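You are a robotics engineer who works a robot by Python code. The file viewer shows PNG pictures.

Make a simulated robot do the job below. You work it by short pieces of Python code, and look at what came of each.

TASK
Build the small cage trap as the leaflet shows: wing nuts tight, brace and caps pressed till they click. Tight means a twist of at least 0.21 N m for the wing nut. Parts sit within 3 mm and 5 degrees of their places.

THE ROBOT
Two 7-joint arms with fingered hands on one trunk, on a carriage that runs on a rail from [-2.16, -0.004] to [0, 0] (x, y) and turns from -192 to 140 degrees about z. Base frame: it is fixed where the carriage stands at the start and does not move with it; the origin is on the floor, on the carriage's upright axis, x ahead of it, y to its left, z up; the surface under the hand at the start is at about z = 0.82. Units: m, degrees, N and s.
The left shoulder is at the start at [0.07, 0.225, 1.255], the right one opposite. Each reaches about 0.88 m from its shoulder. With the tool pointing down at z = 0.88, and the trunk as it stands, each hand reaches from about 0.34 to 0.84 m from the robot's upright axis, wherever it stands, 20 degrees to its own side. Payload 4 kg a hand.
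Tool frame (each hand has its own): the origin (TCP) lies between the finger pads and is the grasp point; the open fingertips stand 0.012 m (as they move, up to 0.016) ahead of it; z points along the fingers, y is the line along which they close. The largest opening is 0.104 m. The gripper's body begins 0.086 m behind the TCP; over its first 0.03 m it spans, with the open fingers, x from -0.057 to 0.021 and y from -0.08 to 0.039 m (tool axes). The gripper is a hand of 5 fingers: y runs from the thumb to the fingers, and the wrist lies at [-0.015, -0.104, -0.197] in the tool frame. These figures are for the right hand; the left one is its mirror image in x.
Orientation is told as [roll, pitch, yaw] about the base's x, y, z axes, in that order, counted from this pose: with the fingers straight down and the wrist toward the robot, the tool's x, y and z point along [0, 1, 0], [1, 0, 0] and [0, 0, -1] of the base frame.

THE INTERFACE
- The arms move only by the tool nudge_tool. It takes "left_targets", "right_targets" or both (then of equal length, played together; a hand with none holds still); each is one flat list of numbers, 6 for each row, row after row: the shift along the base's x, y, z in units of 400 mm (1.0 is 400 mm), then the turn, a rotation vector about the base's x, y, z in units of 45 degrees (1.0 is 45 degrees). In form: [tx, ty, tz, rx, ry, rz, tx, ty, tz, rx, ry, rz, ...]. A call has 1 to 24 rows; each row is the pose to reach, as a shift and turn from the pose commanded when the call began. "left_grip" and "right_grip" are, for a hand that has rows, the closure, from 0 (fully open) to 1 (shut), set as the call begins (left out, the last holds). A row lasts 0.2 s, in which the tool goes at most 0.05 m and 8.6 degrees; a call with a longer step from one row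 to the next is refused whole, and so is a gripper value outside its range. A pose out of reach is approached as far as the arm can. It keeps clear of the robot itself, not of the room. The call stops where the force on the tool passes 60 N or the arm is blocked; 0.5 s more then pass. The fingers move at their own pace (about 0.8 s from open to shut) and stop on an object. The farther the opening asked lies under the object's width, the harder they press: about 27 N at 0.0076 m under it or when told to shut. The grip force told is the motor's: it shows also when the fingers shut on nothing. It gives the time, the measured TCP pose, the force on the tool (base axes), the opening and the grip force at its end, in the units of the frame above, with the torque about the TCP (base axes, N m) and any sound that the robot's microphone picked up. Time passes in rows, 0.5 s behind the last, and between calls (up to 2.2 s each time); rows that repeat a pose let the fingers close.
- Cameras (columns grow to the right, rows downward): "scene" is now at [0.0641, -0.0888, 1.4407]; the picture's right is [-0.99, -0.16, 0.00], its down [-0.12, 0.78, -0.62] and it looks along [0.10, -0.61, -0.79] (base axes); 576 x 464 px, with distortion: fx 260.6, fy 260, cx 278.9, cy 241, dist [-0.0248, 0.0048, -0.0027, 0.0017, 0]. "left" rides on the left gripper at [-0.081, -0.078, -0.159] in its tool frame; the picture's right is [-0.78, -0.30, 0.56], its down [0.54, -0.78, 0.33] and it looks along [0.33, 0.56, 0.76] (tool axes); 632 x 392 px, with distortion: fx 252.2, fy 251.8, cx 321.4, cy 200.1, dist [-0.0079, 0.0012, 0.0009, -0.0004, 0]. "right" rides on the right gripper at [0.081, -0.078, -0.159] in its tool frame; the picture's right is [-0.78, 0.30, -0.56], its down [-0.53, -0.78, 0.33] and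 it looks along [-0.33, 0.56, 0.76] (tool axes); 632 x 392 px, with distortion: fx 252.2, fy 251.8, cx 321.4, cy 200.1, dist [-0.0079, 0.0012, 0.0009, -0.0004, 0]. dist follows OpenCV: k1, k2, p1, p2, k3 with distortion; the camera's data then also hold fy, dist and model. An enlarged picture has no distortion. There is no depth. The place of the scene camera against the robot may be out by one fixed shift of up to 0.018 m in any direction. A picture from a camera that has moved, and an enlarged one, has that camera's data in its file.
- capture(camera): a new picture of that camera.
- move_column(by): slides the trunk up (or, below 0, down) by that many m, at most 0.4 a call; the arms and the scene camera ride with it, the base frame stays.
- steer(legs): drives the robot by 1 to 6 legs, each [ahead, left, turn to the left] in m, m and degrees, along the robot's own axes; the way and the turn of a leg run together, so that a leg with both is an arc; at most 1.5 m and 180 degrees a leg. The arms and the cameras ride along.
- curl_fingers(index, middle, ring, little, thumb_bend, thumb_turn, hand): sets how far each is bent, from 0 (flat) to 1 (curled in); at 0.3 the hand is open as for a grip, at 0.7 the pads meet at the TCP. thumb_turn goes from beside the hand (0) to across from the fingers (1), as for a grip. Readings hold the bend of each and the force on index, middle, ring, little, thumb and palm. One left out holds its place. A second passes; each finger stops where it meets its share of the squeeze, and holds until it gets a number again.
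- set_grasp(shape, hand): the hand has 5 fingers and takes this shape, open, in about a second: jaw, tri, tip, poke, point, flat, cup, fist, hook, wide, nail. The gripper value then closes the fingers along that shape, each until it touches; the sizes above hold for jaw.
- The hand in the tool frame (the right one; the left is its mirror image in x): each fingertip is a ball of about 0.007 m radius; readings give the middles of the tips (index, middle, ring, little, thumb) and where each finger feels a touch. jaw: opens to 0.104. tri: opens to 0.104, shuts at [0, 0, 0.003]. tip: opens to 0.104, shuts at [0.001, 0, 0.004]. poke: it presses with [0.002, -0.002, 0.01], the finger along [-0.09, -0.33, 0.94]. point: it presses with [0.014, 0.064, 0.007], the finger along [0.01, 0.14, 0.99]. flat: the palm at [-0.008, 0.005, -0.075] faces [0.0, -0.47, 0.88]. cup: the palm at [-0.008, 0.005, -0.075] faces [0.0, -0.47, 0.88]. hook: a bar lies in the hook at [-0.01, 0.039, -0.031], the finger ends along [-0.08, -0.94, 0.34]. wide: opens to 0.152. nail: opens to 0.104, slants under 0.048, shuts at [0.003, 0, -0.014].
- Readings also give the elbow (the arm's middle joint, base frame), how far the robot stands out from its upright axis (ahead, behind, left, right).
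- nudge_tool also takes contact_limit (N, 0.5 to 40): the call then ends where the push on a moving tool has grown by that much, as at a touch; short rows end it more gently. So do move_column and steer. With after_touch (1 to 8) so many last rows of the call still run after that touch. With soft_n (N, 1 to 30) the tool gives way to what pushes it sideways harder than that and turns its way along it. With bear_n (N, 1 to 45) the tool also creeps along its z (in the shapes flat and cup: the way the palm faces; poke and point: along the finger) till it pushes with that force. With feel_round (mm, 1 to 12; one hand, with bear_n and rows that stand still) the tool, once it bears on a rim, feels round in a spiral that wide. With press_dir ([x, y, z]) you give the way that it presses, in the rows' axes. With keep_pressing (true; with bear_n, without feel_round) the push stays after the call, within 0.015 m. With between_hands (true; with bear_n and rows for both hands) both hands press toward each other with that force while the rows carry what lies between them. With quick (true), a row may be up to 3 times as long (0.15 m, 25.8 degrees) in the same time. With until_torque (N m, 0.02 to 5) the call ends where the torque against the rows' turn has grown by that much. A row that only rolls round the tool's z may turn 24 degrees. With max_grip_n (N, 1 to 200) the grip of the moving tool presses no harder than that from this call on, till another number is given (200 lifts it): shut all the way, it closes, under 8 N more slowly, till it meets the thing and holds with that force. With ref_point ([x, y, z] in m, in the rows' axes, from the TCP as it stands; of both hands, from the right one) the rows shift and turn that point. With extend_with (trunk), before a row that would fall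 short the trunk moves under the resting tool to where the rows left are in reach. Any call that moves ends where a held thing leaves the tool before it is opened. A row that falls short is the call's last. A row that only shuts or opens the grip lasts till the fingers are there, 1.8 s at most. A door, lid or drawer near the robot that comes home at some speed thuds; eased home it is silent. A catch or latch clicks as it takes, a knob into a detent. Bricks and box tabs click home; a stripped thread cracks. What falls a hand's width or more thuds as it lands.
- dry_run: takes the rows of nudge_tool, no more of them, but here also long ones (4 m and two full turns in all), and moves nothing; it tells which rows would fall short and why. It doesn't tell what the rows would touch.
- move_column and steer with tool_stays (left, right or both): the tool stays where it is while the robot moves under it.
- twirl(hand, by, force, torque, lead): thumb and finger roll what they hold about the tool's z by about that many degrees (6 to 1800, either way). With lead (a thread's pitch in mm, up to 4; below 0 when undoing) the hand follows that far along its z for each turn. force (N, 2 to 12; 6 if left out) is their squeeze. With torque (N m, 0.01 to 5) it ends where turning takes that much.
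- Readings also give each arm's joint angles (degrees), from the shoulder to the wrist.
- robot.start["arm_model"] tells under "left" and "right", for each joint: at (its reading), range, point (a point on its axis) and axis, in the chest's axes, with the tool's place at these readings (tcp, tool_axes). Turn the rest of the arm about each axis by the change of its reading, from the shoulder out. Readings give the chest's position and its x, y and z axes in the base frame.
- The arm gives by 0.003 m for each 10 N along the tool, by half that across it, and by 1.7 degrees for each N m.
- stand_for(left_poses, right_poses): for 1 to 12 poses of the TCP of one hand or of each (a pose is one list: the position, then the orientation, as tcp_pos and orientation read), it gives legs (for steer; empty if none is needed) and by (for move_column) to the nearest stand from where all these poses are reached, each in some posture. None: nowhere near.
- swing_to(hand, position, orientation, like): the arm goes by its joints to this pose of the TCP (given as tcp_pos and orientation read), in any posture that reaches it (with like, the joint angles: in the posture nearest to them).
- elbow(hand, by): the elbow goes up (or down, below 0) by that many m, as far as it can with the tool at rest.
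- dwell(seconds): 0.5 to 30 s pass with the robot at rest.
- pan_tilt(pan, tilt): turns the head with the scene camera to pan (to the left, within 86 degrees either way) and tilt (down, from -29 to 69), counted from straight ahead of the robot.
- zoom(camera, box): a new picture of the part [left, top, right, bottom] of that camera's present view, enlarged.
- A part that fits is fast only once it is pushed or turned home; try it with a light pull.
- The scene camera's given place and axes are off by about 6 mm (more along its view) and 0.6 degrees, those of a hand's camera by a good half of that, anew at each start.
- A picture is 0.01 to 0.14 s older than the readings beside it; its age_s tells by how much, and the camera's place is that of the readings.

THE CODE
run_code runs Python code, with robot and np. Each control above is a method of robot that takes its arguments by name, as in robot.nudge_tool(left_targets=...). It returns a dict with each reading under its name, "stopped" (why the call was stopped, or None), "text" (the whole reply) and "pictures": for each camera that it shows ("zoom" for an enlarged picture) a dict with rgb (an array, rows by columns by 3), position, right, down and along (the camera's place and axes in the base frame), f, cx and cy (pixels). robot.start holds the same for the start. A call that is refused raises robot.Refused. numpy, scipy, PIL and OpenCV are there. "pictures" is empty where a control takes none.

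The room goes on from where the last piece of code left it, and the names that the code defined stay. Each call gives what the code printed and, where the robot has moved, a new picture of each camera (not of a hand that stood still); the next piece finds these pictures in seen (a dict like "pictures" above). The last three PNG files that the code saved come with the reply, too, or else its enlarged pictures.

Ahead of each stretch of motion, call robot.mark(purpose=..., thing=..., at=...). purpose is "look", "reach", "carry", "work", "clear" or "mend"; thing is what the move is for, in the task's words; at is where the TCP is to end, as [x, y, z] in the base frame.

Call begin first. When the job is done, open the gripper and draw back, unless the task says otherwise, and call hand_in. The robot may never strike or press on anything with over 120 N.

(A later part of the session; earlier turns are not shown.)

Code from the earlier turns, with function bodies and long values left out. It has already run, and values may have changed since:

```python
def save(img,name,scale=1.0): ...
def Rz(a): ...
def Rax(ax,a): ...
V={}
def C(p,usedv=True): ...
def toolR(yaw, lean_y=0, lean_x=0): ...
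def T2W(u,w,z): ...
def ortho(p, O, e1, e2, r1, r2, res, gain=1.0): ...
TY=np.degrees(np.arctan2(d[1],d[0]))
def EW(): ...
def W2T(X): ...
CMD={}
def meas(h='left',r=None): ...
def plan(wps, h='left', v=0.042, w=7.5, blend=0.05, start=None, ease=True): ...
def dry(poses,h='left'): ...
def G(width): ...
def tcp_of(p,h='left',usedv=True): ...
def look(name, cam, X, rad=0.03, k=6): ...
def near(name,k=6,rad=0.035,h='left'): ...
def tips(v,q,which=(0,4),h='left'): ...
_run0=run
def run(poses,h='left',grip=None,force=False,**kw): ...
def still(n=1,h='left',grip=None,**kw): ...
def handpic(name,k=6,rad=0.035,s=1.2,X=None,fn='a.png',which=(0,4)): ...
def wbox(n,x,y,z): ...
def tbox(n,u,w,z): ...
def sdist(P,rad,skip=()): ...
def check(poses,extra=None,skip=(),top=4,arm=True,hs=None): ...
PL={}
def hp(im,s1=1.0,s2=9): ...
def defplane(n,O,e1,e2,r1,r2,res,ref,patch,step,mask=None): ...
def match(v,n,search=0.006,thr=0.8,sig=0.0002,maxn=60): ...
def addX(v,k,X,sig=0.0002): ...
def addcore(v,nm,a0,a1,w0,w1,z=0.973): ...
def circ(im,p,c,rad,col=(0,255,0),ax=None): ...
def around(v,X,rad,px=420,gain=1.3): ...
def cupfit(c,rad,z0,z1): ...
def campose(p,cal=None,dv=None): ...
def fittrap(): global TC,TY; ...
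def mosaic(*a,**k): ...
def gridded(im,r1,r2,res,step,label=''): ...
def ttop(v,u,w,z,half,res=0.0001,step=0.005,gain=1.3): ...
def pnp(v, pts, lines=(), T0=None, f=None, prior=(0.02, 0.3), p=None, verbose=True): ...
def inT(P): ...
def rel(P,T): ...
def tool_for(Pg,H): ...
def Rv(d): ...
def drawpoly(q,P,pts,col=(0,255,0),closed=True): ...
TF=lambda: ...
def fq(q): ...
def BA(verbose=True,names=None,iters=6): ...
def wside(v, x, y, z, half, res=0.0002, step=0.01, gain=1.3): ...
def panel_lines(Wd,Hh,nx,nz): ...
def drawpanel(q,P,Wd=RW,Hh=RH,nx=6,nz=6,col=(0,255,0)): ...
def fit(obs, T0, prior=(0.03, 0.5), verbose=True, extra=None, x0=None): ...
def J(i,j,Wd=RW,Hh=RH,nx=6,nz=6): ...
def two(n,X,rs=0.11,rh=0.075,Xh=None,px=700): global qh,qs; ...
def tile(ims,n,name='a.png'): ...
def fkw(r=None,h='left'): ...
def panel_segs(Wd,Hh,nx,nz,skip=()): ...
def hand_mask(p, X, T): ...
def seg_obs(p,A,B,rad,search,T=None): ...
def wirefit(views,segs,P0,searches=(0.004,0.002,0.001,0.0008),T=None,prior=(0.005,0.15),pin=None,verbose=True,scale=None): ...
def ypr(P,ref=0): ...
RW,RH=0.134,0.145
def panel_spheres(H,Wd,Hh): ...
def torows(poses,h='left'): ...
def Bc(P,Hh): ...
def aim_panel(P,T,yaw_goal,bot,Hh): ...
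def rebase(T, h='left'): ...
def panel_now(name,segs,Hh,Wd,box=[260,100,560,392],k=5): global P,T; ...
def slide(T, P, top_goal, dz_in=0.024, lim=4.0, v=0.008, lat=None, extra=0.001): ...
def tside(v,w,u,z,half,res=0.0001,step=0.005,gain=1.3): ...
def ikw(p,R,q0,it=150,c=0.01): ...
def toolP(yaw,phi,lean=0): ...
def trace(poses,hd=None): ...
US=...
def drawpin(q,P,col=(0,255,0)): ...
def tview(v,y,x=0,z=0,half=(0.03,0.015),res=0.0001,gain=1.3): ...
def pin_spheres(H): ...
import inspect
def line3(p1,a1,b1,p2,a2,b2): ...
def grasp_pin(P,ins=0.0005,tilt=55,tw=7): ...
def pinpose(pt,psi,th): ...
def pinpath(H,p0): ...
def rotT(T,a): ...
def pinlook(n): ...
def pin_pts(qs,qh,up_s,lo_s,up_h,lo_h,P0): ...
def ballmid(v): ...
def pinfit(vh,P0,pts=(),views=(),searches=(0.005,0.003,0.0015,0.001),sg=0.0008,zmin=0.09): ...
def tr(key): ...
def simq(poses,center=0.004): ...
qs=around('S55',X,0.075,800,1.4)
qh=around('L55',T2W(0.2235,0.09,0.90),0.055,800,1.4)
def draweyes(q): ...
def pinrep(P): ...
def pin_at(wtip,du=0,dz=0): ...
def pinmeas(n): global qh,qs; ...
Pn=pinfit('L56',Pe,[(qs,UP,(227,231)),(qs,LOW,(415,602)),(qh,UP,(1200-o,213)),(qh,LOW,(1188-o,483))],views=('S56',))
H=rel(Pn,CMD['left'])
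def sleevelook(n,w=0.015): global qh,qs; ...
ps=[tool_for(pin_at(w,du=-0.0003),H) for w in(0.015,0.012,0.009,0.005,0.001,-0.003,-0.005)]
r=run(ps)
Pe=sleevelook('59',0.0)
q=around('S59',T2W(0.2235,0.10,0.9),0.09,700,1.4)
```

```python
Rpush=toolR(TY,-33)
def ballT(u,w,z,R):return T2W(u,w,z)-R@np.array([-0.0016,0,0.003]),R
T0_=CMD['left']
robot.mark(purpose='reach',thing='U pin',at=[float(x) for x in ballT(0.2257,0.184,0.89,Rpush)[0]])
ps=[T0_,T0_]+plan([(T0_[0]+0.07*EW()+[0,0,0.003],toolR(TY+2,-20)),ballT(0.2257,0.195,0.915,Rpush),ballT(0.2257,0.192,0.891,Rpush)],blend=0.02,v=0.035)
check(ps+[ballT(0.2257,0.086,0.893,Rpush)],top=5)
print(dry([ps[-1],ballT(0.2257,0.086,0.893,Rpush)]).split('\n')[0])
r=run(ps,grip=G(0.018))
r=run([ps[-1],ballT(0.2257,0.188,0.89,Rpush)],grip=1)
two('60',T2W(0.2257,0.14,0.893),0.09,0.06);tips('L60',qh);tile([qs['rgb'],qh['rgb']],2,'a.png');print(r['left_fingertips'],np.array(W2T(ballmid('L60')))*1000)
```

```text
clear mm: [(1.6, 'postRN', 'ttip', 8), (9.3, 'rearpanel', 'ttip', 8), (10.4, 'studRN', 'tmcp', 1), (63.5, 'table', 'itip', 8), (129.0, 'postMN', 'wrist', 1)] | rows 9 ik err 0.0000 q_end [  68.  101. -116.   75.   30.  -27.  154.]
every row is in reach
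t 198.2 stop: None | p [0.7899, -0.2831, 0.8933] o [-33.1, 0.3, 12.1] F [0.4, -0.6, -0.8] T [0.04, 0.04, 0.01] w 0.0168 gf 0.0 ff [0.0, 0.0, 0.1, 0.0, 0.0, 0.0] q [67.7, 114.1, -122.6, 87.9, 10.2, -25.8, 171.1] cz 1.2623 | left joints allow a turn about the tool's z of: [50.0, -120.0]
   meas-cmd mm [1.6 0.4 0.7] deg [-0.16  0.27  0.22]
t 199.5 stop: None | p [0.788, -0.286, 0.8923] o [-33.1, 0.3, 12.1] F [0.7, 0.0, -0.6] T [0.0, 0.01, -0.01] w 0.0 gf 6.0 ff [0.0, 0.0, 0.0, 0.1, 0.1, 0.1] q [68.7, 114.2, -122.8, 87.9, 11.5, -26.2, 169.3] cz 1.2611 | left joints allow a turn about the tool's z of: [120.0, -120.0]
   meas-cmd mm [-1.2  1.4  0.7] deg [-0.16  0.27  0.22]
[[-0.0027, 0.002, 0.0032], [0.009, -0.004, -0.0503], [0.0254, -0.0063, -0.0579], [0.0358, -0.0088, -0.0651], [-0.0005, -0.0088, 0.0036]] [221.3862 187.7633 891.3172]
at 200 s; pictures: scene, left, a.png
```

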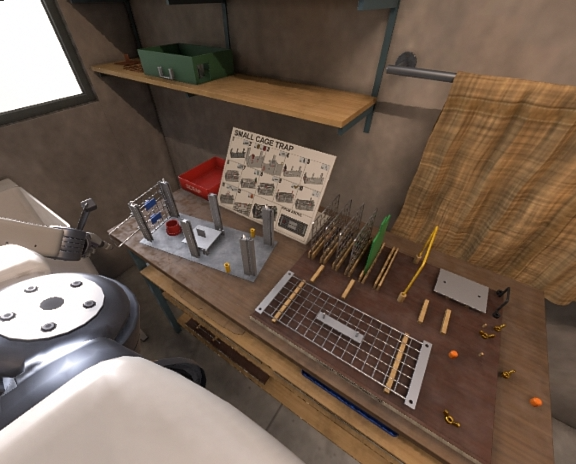

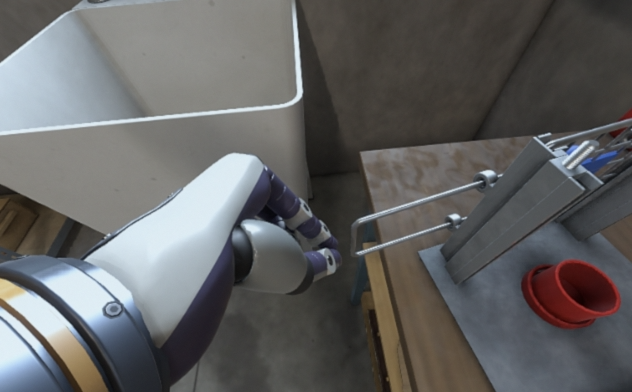

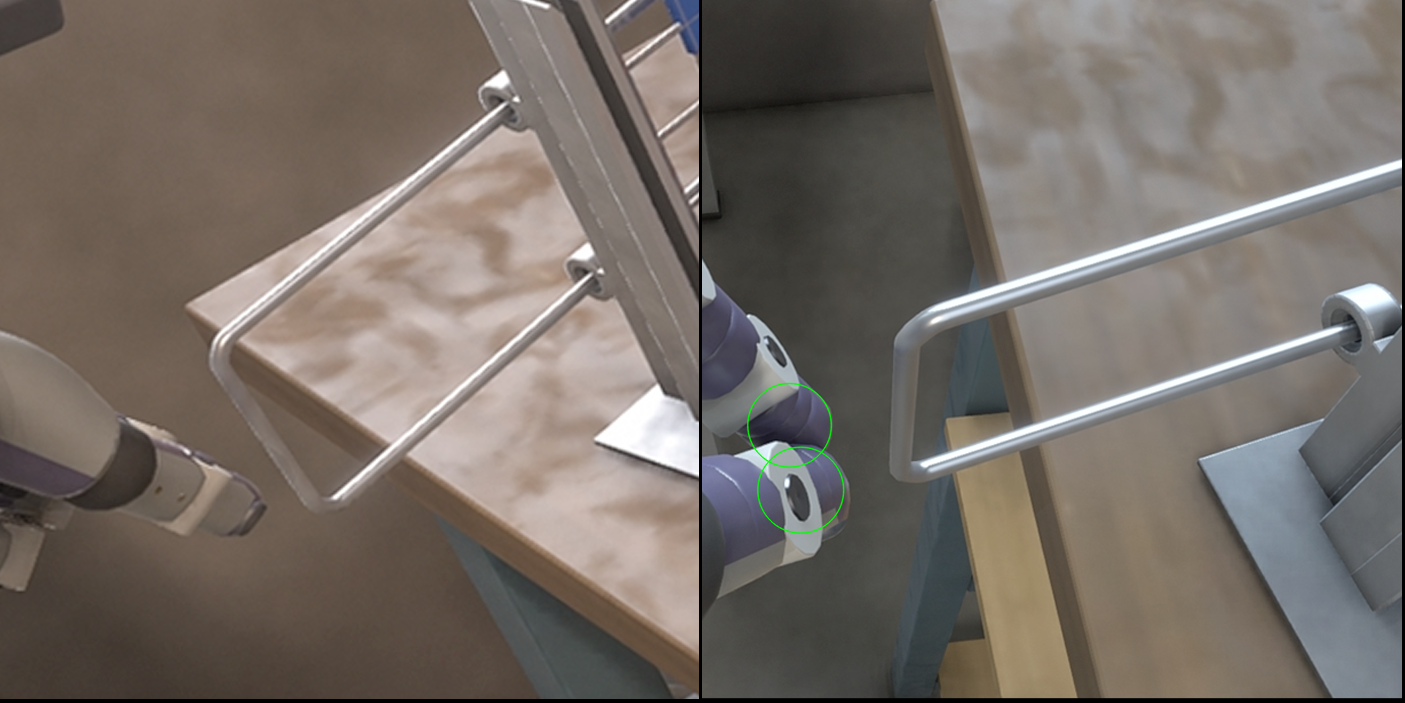

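```python
Pn=wirefit(['S60','L60'],US,Pe,searches=(0.005,0.003,0.0015,0.001));pinrep(Pn);print(np.array(W2T(Pn[0]))*1000)
CMD['left']=((tcp_of('L60')[0]*2+fkw()[0]+meas()[0])/4,CMD['left'][1])
robot.mark(purpose='work',thing='U pin',at=[float(x) for x in ballT(0.227,0.084,0.893,Rpush)[0]])
ps=plan([(*ballT(0.2272,0.178,0.891,Rpush),0.01),(*ballT(0.2272,0.095,0.893,Rpush),0.01),(*ballT(0.2272,0.081,0.893,Rpush),0.003)],blend=0.003,ease=False)
r=run(ps,contact_limit=4.0);print(r['left_fingertips'])
Pe=sleevelook('61',-0.06);print(np.array(W2T(ballmid('L61')))*1000)
a=around('S61',T2W(0.2235,0.08,0.893),0.05,700,1.4);b=around('L61',T2W(0.2235,0.08,0.893),0.04,700,1.4);tile([a['rgb'],b['rgb']],2,'b.png')
```

```text
wirefit n 41 inl 33 med mm 0.03 sd [0.25 0.12 0.26 0.21 0.12 0.22] 
pinch [224.8  93.4 921.8] up [225.2  -4.7 925.5] low [224.9  -7.  865.5] err about u,w,z [-2.15  0.25  0.2 ]
[224.4418 167.5172 889.002 ]
t 205.0 stop: None | p [0.814, -0.3911, 0.8943] o [-32.9, 0.3, 12.2] F [0.8, 3.6, -1.1] T [0.0, 0.02, -0.04] w 0.0 gf 5.3 ff [0.0, 0.1, 0.0, 0.0, 0.1, 0.0] q [72.2, 100.3, -119.7, 73.1, 32.1, -26.9, 152.1] cz 1.262 | left joints allow a turn about the tool's z of: [40.0, -90.0]
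   meas-cmd mm [ 1.3  0.7 -0.3] deg [0.04 0.31 0.32]
[[-0.0016, 0.0003, 0.0027], [0.009, -0.004, -0.0503], [0.0254, -0.0063, -0.0579], [0.0354, -0.0071, -0.0641], [0.0013, -0.0074, 0.0032]]
[ 0.8137 -0.3905  0.8944] [ 0.8153 -0.3891  0.8941]
[224.8872  83.239  891.9902]
at 205 s; pictures: scene, left, a.png, b.png
```

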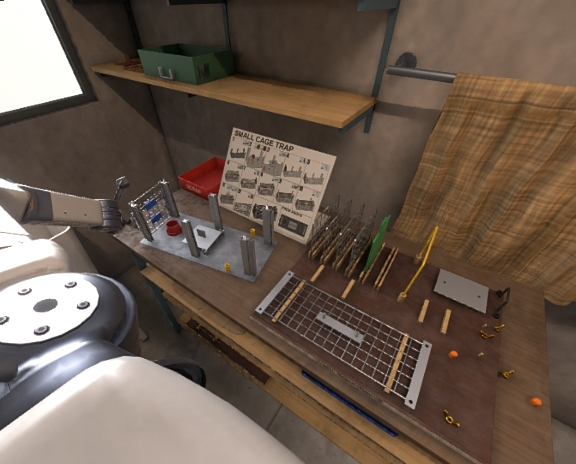

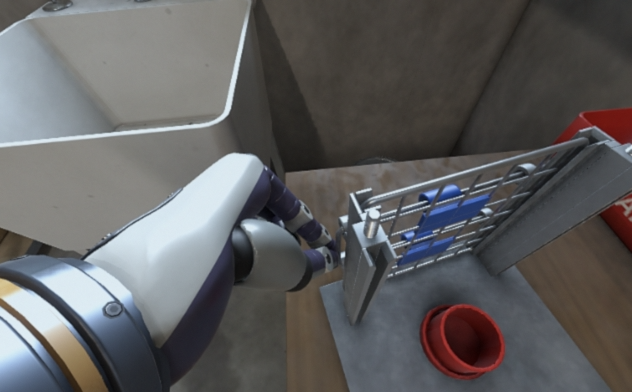

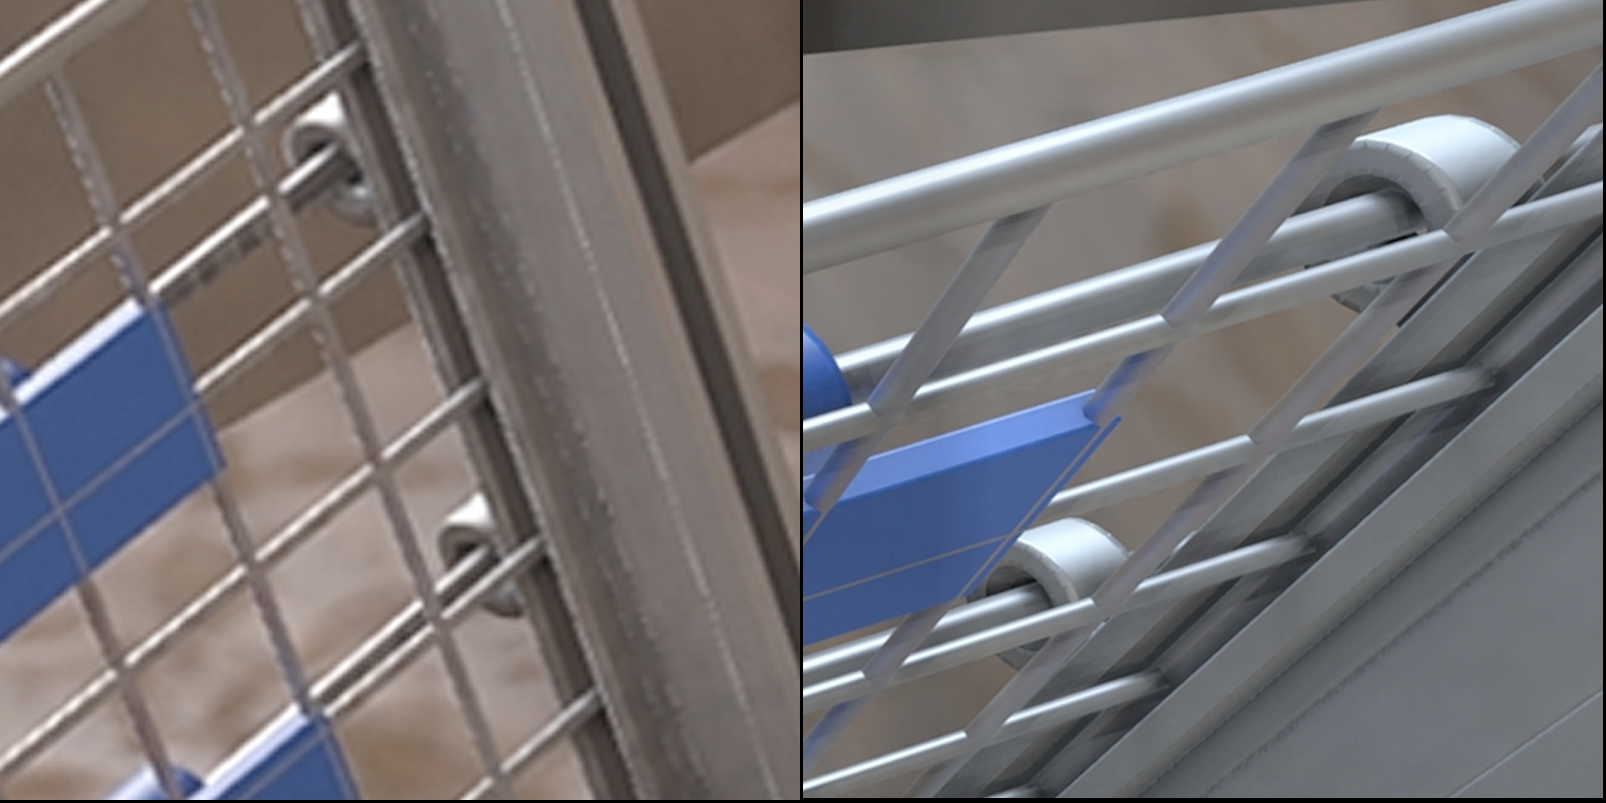

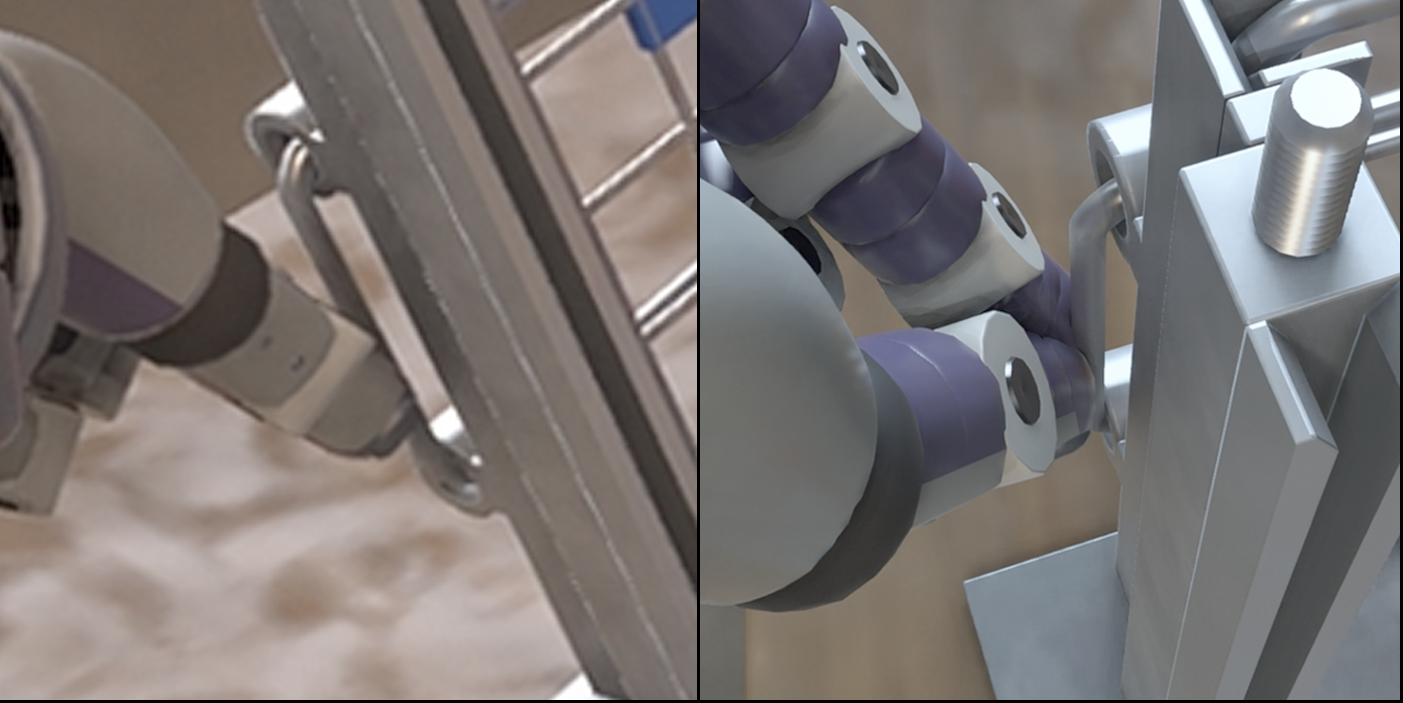

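```python
look('S62','scene',[[0.15,-0.648,0.83],[0.28,-0.648,0.83],[0.28,-0.83,0.98],[0.11,-0.83,1.0]],0.025,6)
save(V['S62']['rgb'],'a.png')
print([ (k,V[k]['rgb'].shape) for k in V if k[0] in 'S'][:14])
print(PL['lf']['ref'],PL['lf']['r1'],PL['lf']['r2'])
d=PL['lf'];save(ortho(C(d['ref']),d['O'],d['e1'],d['e2'],d['r1'],d['r2'],0.00028,1.1),'b.png')
```

```text
[('S0', (464, 576, 3)), ('S0b', (461, 576, 3)), ('S1', (1682, 2901, 3)), ('S2', (1582, 2712, 3)), ('S3', (975, 1193, 3)), ('S3b', (471, 589, 3)), ('S4', (1235, 1755, 3)), ('S5', (487, 586, 3)), ('S24', (469, 586, 3)), ('S25', (473, 592, 3)), ('S26', (474, 592, 3)), ('S27', (474, 592, 3)), ('S29', (469, 586, 3)), ('S36', (476, 595, 3))]
L1 (-0.44, 0) (-0.3, 0)
at 205 s; pictures: a.png, b.png
```

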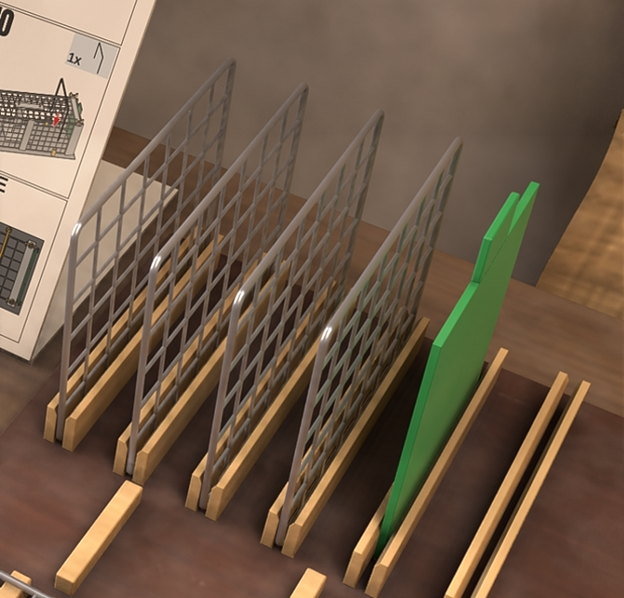

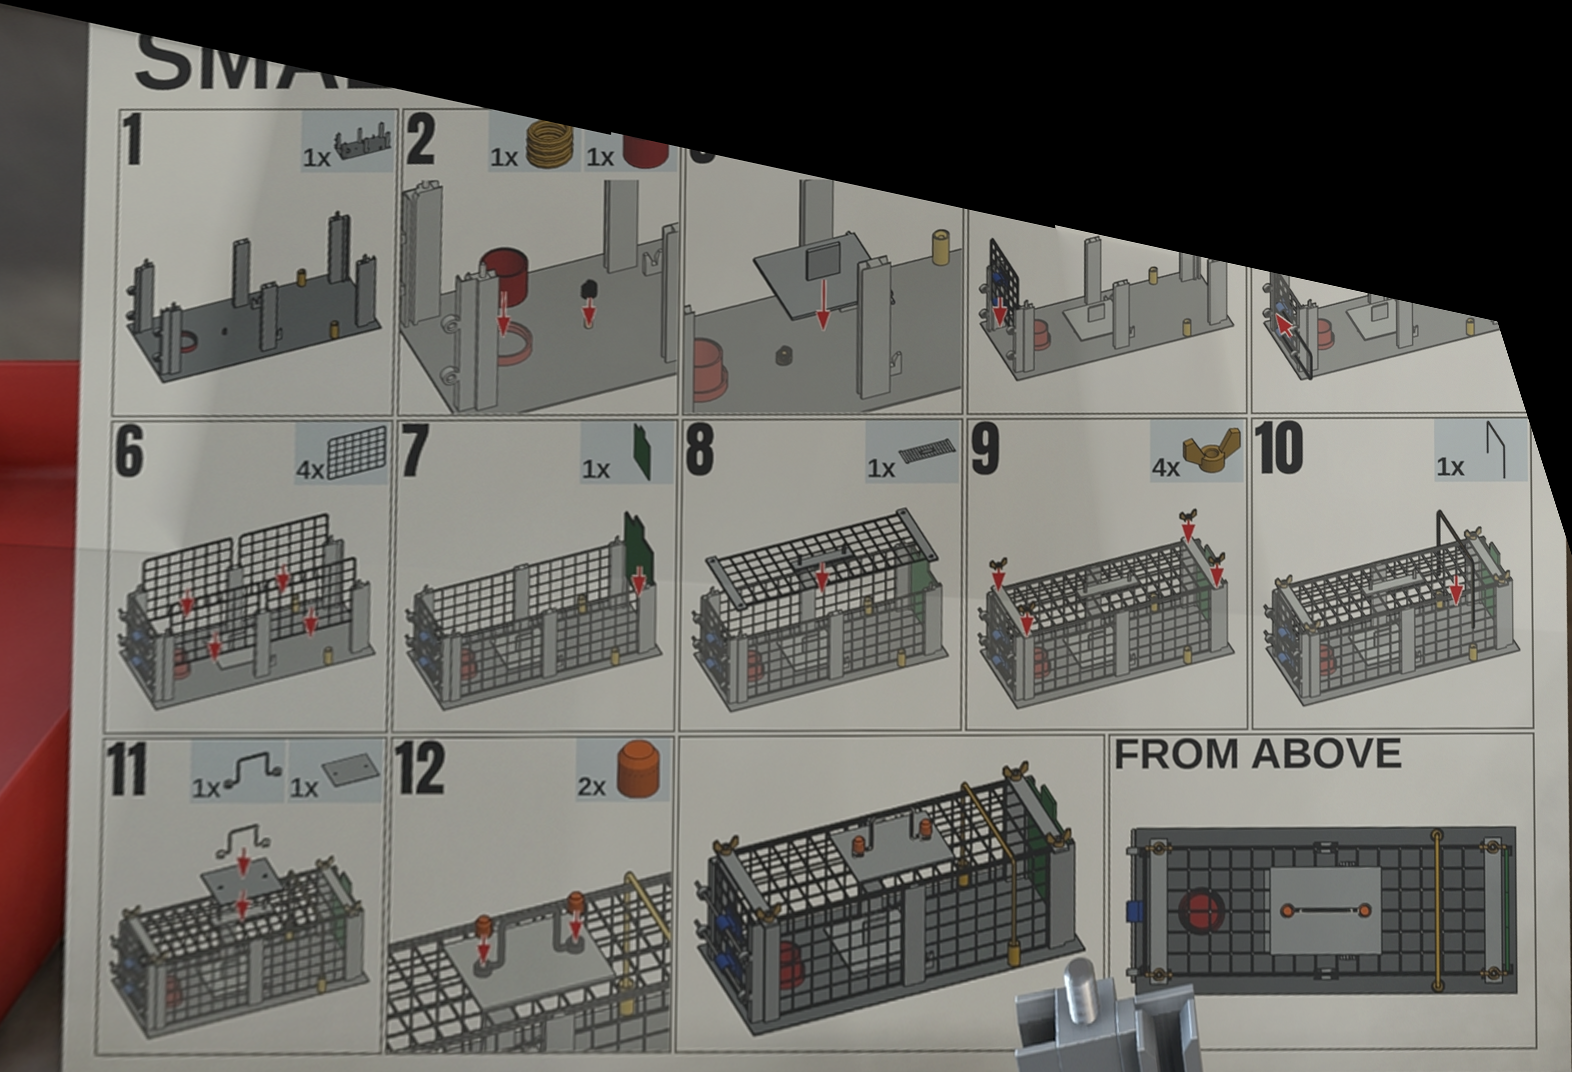

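```python
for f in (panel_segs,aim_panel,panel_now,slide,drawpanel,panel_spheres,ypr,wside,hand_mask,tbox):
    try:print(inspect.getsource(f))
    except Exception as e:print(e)
print(Bc,RW,RH)
for k in('S62','S1','S2','L21','L27','L44'):print(k,np.round(C(k)['position'],3))
```

```text
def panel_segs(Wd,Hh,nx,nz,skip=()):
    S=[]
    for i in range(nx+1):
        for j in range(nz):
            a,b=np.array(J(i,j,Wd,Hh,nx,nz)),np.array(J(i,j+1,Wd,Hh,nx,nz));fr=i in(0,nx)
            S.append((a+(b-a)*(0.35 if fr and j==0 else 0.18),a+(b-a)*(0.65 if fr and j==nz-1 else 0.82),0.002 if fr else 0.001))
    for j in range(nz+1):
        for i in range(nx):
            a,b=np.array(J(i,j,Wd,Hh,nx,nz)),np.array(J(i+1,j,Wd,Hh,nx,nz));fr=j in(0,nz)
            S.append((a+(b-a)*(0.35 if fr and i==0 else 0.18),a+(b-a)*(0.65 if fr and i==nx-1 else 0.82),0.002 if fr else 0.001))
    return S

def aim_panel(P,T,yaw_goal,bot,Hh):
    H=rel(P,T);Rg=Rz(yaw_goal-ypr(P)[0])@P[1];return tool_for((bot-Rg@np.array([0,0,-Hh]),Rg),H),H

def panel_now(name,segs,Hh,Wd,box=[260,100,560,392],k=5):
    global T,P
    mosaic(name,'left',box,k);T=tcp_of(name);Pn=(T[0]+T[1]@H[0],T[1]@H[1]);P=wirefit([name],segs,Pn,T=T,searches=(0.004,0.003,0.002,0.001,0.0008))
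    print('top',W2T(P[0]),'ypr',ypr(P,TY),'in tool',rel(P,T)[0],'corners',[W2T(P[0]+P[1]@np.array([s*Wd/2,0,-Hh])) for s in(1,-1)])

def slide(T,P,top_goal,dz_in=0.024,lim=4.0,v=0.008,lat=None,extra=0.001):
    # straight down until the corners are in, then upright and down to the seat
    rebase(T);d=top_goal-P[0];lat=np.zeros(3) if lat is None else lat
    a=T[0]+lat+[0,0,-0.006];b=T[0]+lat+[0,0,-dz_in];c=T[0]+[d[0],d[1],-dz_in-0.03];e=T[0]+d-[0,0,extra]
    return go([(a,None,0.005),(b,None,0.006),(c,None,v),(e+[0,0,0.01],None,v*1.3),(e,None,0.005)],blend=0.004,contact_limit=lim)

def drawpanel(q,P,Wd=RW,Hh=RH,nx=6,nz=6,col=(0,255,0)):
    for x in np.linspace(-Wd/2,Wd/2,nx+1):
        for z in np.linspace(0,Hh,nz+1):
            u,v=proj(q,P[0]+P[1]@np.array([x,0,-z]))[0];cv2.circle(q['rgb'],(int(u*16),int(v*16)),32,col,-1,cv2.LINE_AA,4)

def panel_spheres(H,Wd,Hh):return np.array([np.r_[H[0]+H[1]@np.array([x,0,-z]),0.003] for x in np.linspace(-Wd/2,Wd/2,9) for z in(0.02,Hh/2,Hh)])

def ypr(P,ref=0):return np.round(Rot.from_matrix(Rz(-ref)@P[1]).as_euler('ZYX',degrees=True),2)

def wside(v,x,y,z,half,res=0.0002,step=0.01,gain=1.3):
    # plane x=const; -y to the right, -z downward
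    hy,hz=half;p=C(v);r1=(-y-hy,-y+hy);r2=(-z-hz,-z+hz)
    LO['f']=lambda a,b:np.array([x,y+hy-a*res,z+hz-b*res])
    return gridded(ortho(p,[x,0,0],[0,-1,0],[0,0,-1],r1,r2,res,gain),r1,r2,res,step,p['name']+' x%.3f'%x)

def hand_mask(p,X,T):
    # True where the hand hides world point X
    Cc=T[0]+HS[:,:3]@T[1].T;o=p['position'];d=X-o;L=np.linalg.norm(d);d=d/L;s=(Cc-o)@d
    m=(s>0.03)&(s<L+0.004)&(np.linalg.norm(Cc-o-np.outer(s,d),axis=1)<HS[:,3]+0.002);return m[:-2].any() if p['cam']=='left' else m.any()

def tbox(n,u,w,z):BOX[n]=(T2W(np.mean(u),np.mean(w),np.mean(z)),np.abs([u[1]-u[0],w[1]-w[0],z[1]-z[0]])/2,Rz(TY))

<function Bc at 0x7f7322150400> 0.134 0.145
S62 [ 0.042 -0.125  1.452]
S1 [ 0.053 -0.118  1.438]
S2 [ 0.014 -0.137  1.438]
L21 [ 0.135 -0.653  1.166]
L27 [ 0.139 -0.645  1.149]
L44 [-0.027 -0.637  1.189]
at 205 s; pictures: none, as the robot has not moved
```

```python
ims=[wside('S62',0.281,-0.738,0.90,(0.11,0.09),0.0003,0.02),wside('L54',0.152,-0.738,0.90,(0.11,0.09),0.0003,0.02),wside('S2',0.152,-0.738,0.90,(0.11,0.09),0.0003,0.02),wside('S2',0.281,-0.738,0.90,(0.11,0.09),0.0003,0.02)]
tile(ims,2,'a.png')
print([(k,np.round(C(k)['position'],2).tolist(),V[k]['rgb'].shape[:2]) for k in V if k[0] in 'LR' and k[1:3] in('1','2','15','1b','9','14','20','19','18','17','16')])
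```

```text
[('L1', [0.36, -0.42, 1.34], (1987, 1994)), ('R1', [-0.28, -0.58, 1.23], (1586, 1626)), ('L2', [-0.03, -0.55, 1.34], (1589, 1960)), ('R2', [-0.6, -0.22, 1.23], (402, 1288)), ('L9', [0.59, -0.43, 1.17], (1589, 1879)), ('L14', [0.63, -0.56, 1.18], (1987, 1744)), ('L15', [-0.17, -0.57, 1.09], (605, 639)), ('L15m', [-0.17, -0.57, 1.09], (1783, 1740)), ('L16', [-0.16, -0.57, 1.04], (690, 698)), ('L17', [0.55, -0.46, 1.06], (1589, 1758)), ('L18', [0.55, -0.44, 1.04], (743, 744)), ('L19', [0.54, -0.44, 1.03], (706, 715)), ('L20', [0.55, -0.47, 1.19], (1589, 1556))]
at 205 s; pictures: a.png
```

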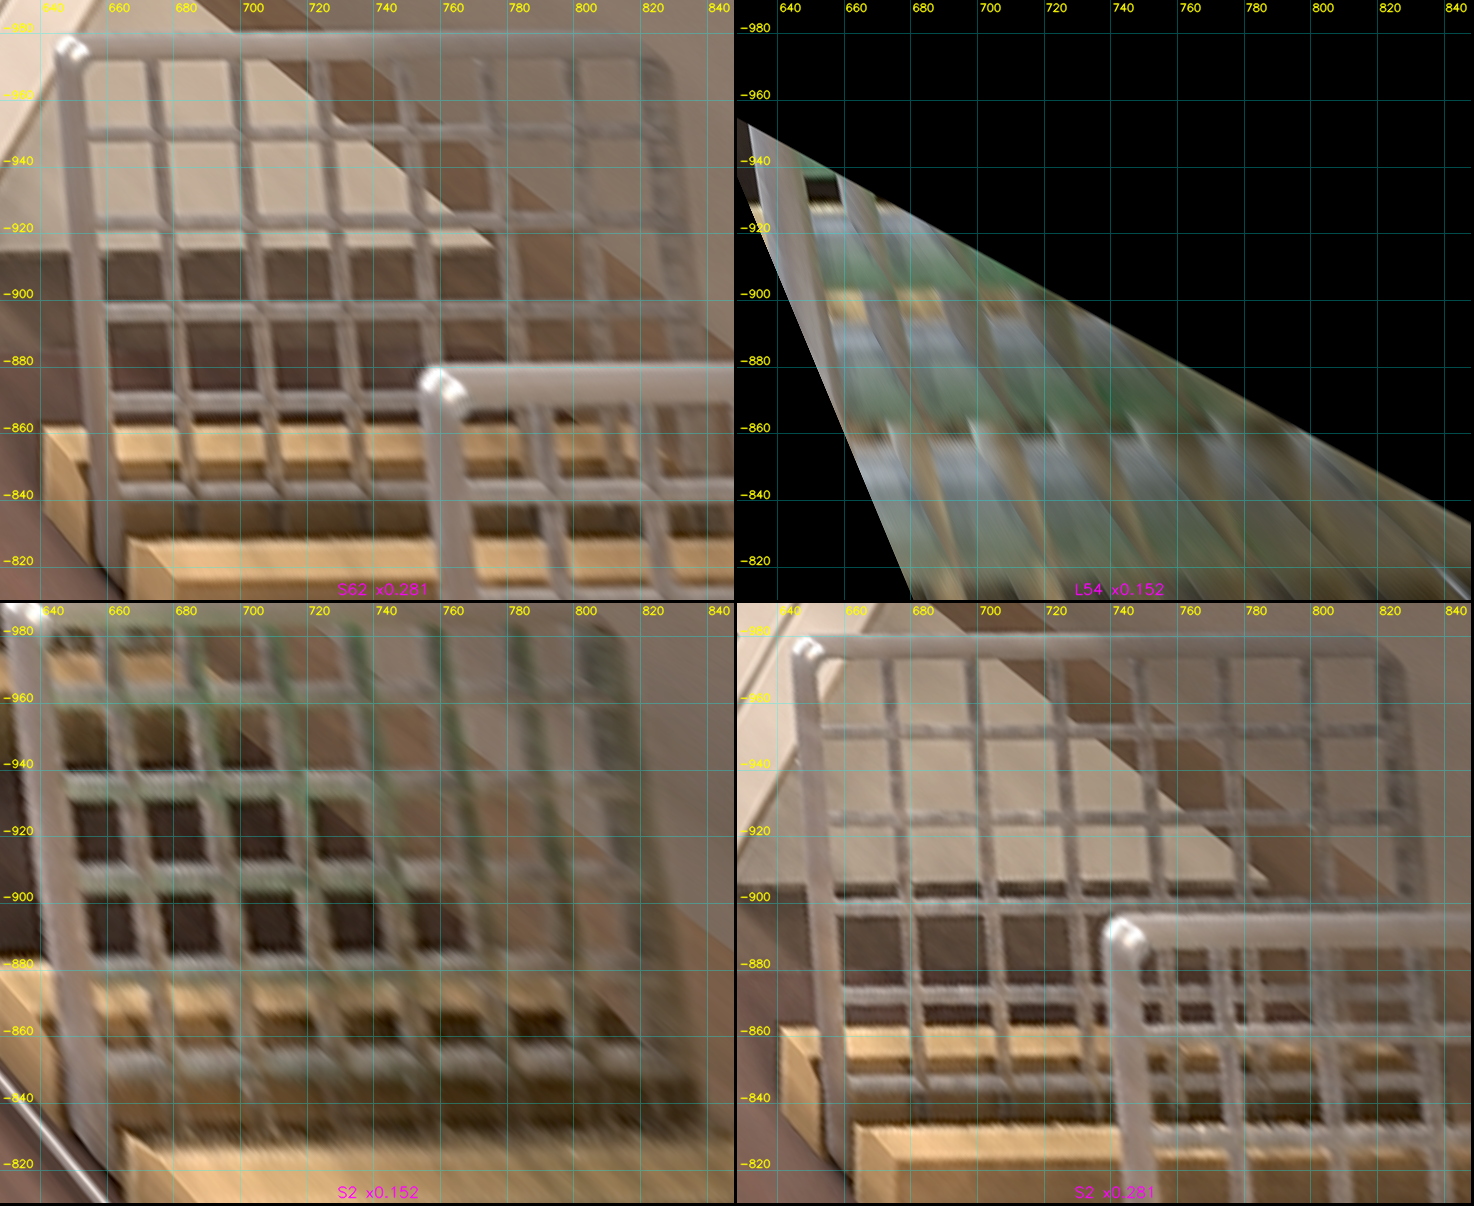

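```python
SW,SH=0.177,0.145
SS=panel_segs(SW,SH,7,6)
Rs0=Rz(-90)   # panel x along -y
PAN=[]
for x in (0.281,0.238,0.195,0.152):
    P0=(np.array([x-0.001,-0.7385,0.975]),Rax([0,1,0],-1.2)@Rs0)
    P=wirefit(['S62','S2','L1','L2'],SS,P0,searches=(0.004,0.003,0.002,0.001,0.0008),scale=0.02);PAN.append(P);print(P[0],ypr(P,-90),P[0]+P[1]@[0,0,-SH])
ims=[]
for v in('S62','L2','L1'):
    q=around(v,np.array([0.215,-0.738,0.9]),0.15,620,1.4)
    for P in PAN:drawpanel(q,P,SW,SH,7,6)
    ims.append(q['rgb'])
tile(ims,3,'a.png')
```

```text
wirefit n 242 inl 135 med mm 0.27 sd [0.13 0.2  0.3  0.15 0.1  0.07] ('scale', array([0.9927, 1.    , 0.9649]))
[ 0.2824 -0.7388  0.9732] [-0.19 -0.56 -2.25] [ 0.2767 -0.7402  0.8284]
wirefit n 278 inl 162 med mm 0.21 sd [0.1  0.15 0.21 0.09 0.07 0.05] ('scale', array([1.0014, 1.    , 1.0029]))
[ 0.2403 -0.7387  0.975 ] [ 0.07  0.1  -2.35] [ 0.2344 -0.7385  0.8302]
wirefit n 291 inl 178 med mm 0.21 sd [0.08 0.13 0.2  0.08 0.06 0.04] ('scale', array([0.9993, 1.    , 0.9931]))
[ 0.1982 -0.7383  0.9754] [ 0.03  0.03 -2.63] [ 0.1916 -0.7382  0.8306]
wirefit n 268 inl 144 med mm 0.27 sd [0.07 0.14 0.22 0.1  0.06 0.04] ('scale', array([0.9971, 1.    , 0.9931]))
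[ 0.1557 -0.7379  0.9762] [ 0.07 -0.18 -2.17] [ 0.1502 -0.7384  0.8313]
at 205 s; pictures: a.png
```

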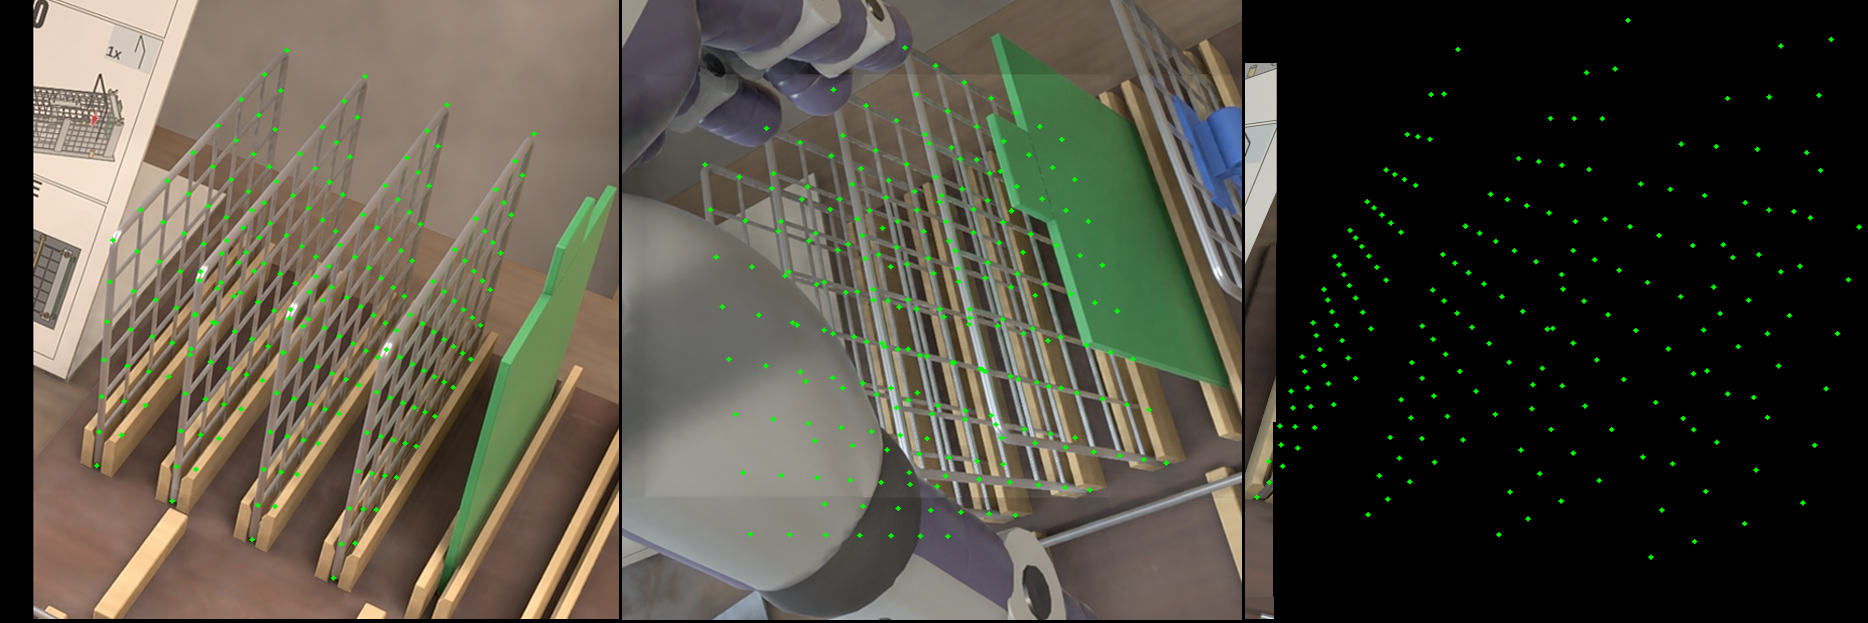

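```python
PAN=[(np.array([x,-0.7384,0.975]),Rax([0,1,0],2.3)@Rs0) for x in(0.2824,0.2403,0.1980,0.1557)]
BM=np.array([-0.0006,0,0.0039])
def panel_grasp(P,lean=14,dx=-0.0028):
    R=toolR(-180,lean)@Rax([0,0,1],0);return P[0]+[dx,0,-0.0006]-R@BM,R
tbox('pin',(0.2235,0.228),(-0.1,0.079),(0.861,0.925))
CMD['left']=((tcp_of('L61')[0]*2+fkw()[0]+meas()[0])/4,CMD['left'][1])
Tg=panel_grasp(PAN[0]);pre=Tg[0]+[0,0,0.022]
T0_=CMD['left']
robot.mark(purpose='reach',thing='side panel',at=[float(x) for x in Tg[0]])
ps=plan([(T0_[0]+0.03*EW()+[0,0,0.005],None,0.02),(T2W(0.17,0.15,1.03),toolR(-5,-15)),((0.52,-0.50,1.08),toolR(-80,0)),((0.33,-0.66,1.07),toolR(-160,12)),(pre+[0,0.005,0.02],Tg[1]),(pre,Tg[1],0.02)])
check(ps+[Tg],top=6,skip=('pin',));print(len(ps))
idx=np.unique(np.round(np.linspace(1,len(ps)-1,24)).astype(int));t=dry([ps[i] for i in idx]);print(t.split('\n')[0]);print(simq(ps)[::4])
```

```text
clear mm: [(-1.4, 'pan0', 'ttip', 31), (7.5, 'postRN', 'ttip', 0), (11.2, 'pan1', 'idip', 31), (15.2, 'rearpanel', 'ttip', 0), (37.1, 'leaflet', 'ttip', 31), (39.6, 'studRN', 'tbase', 0)] | rows 32 ik err 0.0000 q_end [ 68.  37. -49.  38.  95. -80. -96.]
31
every row is in reach
[[  73.  102. -120.   75.   30.  -27.  153.    0.]
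 [  56.  120.  -89.   96.   58.  -38.  105.    0.]
 [  50.  122.  -77.  106.   64.  -37.   79.    0.]
 [  46.  117.  -65.  109.   76.  -38.   49.    0.]
 [  46.  105.  -53.  106.   87.  -45.   17.    0.]
 [  49.   89.  -47.   98.   94.  -53.  -16.    0.]
 [  57.   69.  -44.   84.   96.  -68.  -47.    0.]
 [  69.   42.  -49.   47.   96.  -82.  -88.    0.]]
at 205 s; pictures: scene
```

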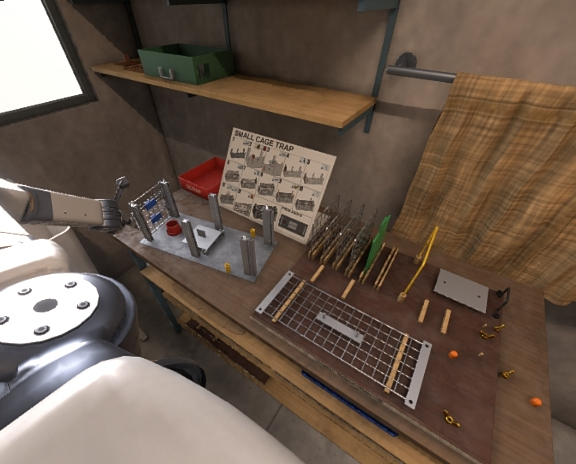

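```python
def runlong(ps,grip=None,**kw):
    idx=np.unique(np.round(np.linspace(0,len(ps)-1,24)).astype(int));t=dry([ps[i] for i in idx])
    if not t.startswith('every'):raise RuntimeError(t)
    return _run0(ps,'left',grip,**kw)
def sync(v):
    CMD['left']=((tcp_of(v)[0]*2+fkw()[0]+meas()[0])/4,CMD['left'][1]);return CMD['left']
r=runlong(ps,grip=G(0.02))
def rack_look(n,P0):
    global qh,qs
    look('L'+n,'left',[P0[0]+P0[1]@np.array([s*0.085,0,z]) for s in(1,-1) for z in(0,-0.14)],0.015,4)
    look('S'+n,'scene',[P0[0]+P0[1]@np.array([s*0.085,0,z]) for s in(1,-1) for z in(0,-0.14)],0.015,6)
    T=tcp_of('L'+n)
    P=wirefit(['L'+n],SS,P0,T=T,searches=(0.003,0.002,0.001,0.0008),prior=(0.003,0.02))
    print('top',P[0],'ypr',ypr(P,-90),'tcp',T[0],fkw()[0],meas()[0])
    qh=around('L'+n,P0[0]-[0,0,0.05],0.12,700,1.3);drawpanel(qh,P,SW,SH,7,6);tips('L'+n,qh);save(qh['rgb'],'a.png')
    return P
P=rack_look('63',PAN[0]);print(r['left_fingertips'])
```

```text
t 210.8 stop: None | p [0.3722, -0.6256, 1.0689] o [9.5, -1.4, -141.7] F [-0.1, 0.8, -0.2] T [-0.01, 0.01, 0.0] w 0.0215 gf 0.1 ff [0.0, 0.1, 0.0, 0.0, 0.0, 0.0] q [52.8, 72.8, -42.3, 87.9, 94.8, -64.9, -39.8] cz 1.262 | left joints allow a turn about the tool's z of: [140.0, -190.0]
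   meas-cmd mm [-1.7 -2.6 -3.4] deg [ 0.02 -0.15 -0.16]
t 212.9 stop: None | p [0.2763, -0.7423, 0.9996] o [14.2, 0.3, 179.9] F [-0.2, 0.5, 0.0] T [0.04, 0.0, 0.02] w 0.0215 gf 0.1 ff [0.0, 0.1, 0.0, 0.0, 0.0, 0.1] q [69.7, 36.7, -46.3, 38.3, 92.5, -82.3, -94.7] cz 1.262 | left joints allow a turn about the tool's z of: [10.0, -220.0]
   meas-cmd mm [-3.3 -4.3 -0.7] deg [-0.2 -0.3 -0.1]
wirefit n 82 inl 73 med mm 0.04 sd [0.15 0.16 0.38 0.1  0.05 0.05] 
top [ 0.2817 -0.7387  0.9759] ypr [ 0.19 -0.21 -2.68] tcp [ 0.2761 -0.743   1.0005] [ 0.278  -0.7429  0.9997] [ 0.2763 -0.7423  0.9996]
[[0.0001, 0.0171, 0.0042], [0.0079, -0.0046, -0.0466], [0.025, -0.0075, -0.0559], [0.0372, -0.0095, -0.0619], [-0.0001, -0.0174, 0.002]]
at 213 s; pictures: scene, left, a.png
```

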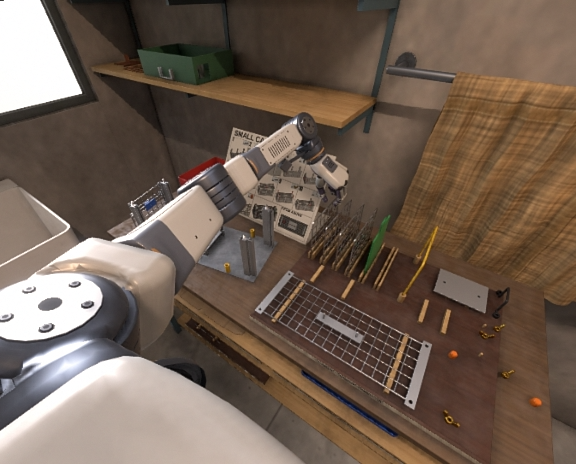

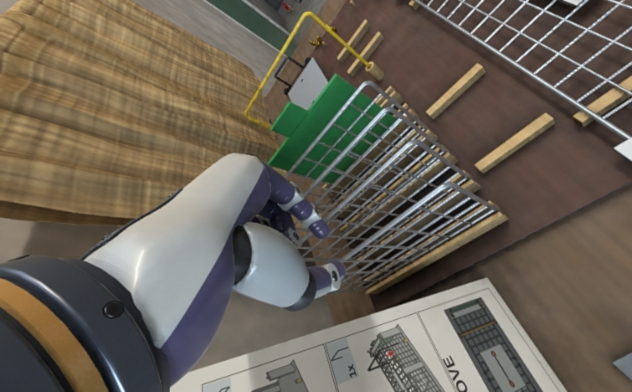

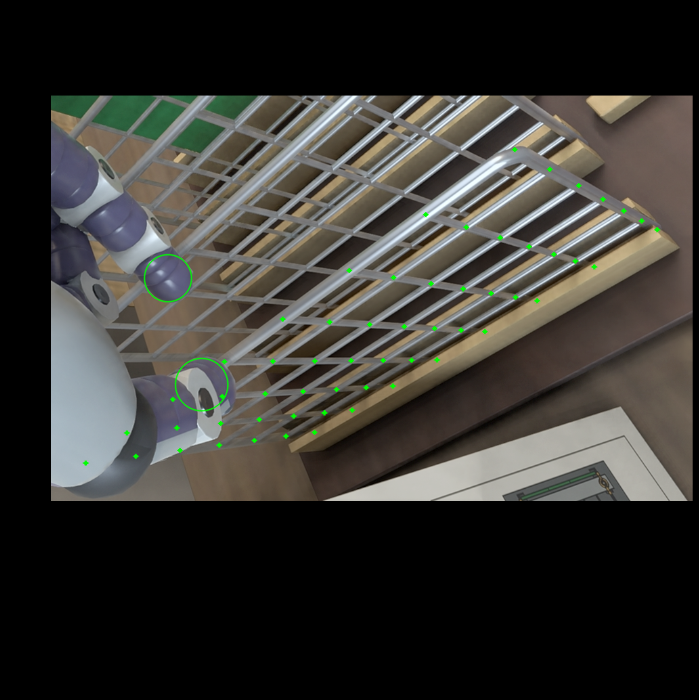

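```python
def grab(P,v,lean=14):
    global H
    CMD['left']=(tcp_of(v)[0],CMD['left'][1]);Tg=panel_grasp(P,lean)
    r=run(plan([(Tg[0]+[0,0,0.008],Tg[1],0.012),(Tg[0],Tg[1],0.005)],blend=0.004))
    print('at grasp',fkw()[0]-Tg[0]);return Tg
Tg=grab(P,'L63')
P=rack_look('64',P);print('wire in tool',rel(P,tcp_of('L64'))[0])
```

```text
t 214.9 stop: None | p [0.2813, -0.7341, 0.9789] o [14.2, 0.3, 180.0] F [0.0, -0.4, -1.1] T [0.0, 0.0, 0.02] w 0.0215 gf 0.0 ff [0.0, 0.0, 0.0, 0.1, 0.0, 0.0] q [66.6, 37.8, -45.5, 40.4, 92.8, -80.8, -95.1] cz 1.262 | left joints allow a turn about the tool's z of: [20.0, -230.0]
   meas-cmd mm [ 2.4  4.2 -0.4] deg [-0.2 -0.3 -0. ]
at grasp [ 0.0031  0.0025 -0.0001]
wirefit n 71 inl 60 med mm 0.05 sd [0.21 0.2  0.46 0.11 0.06 0.06] 
top [ 0.283  -0.7386  0.9762] ypr [ 0.11 -0.18 -2.57] tcp [ 0.2814 -0.7356  0.9802] [ 0.282  -0.7358  0.9791] [ 0.2813 -0.7341  0.9789]
wire in tool [ 0.0019 -0.0016  0.0046]
at 215 s; pictures: scene, left, a.png
```

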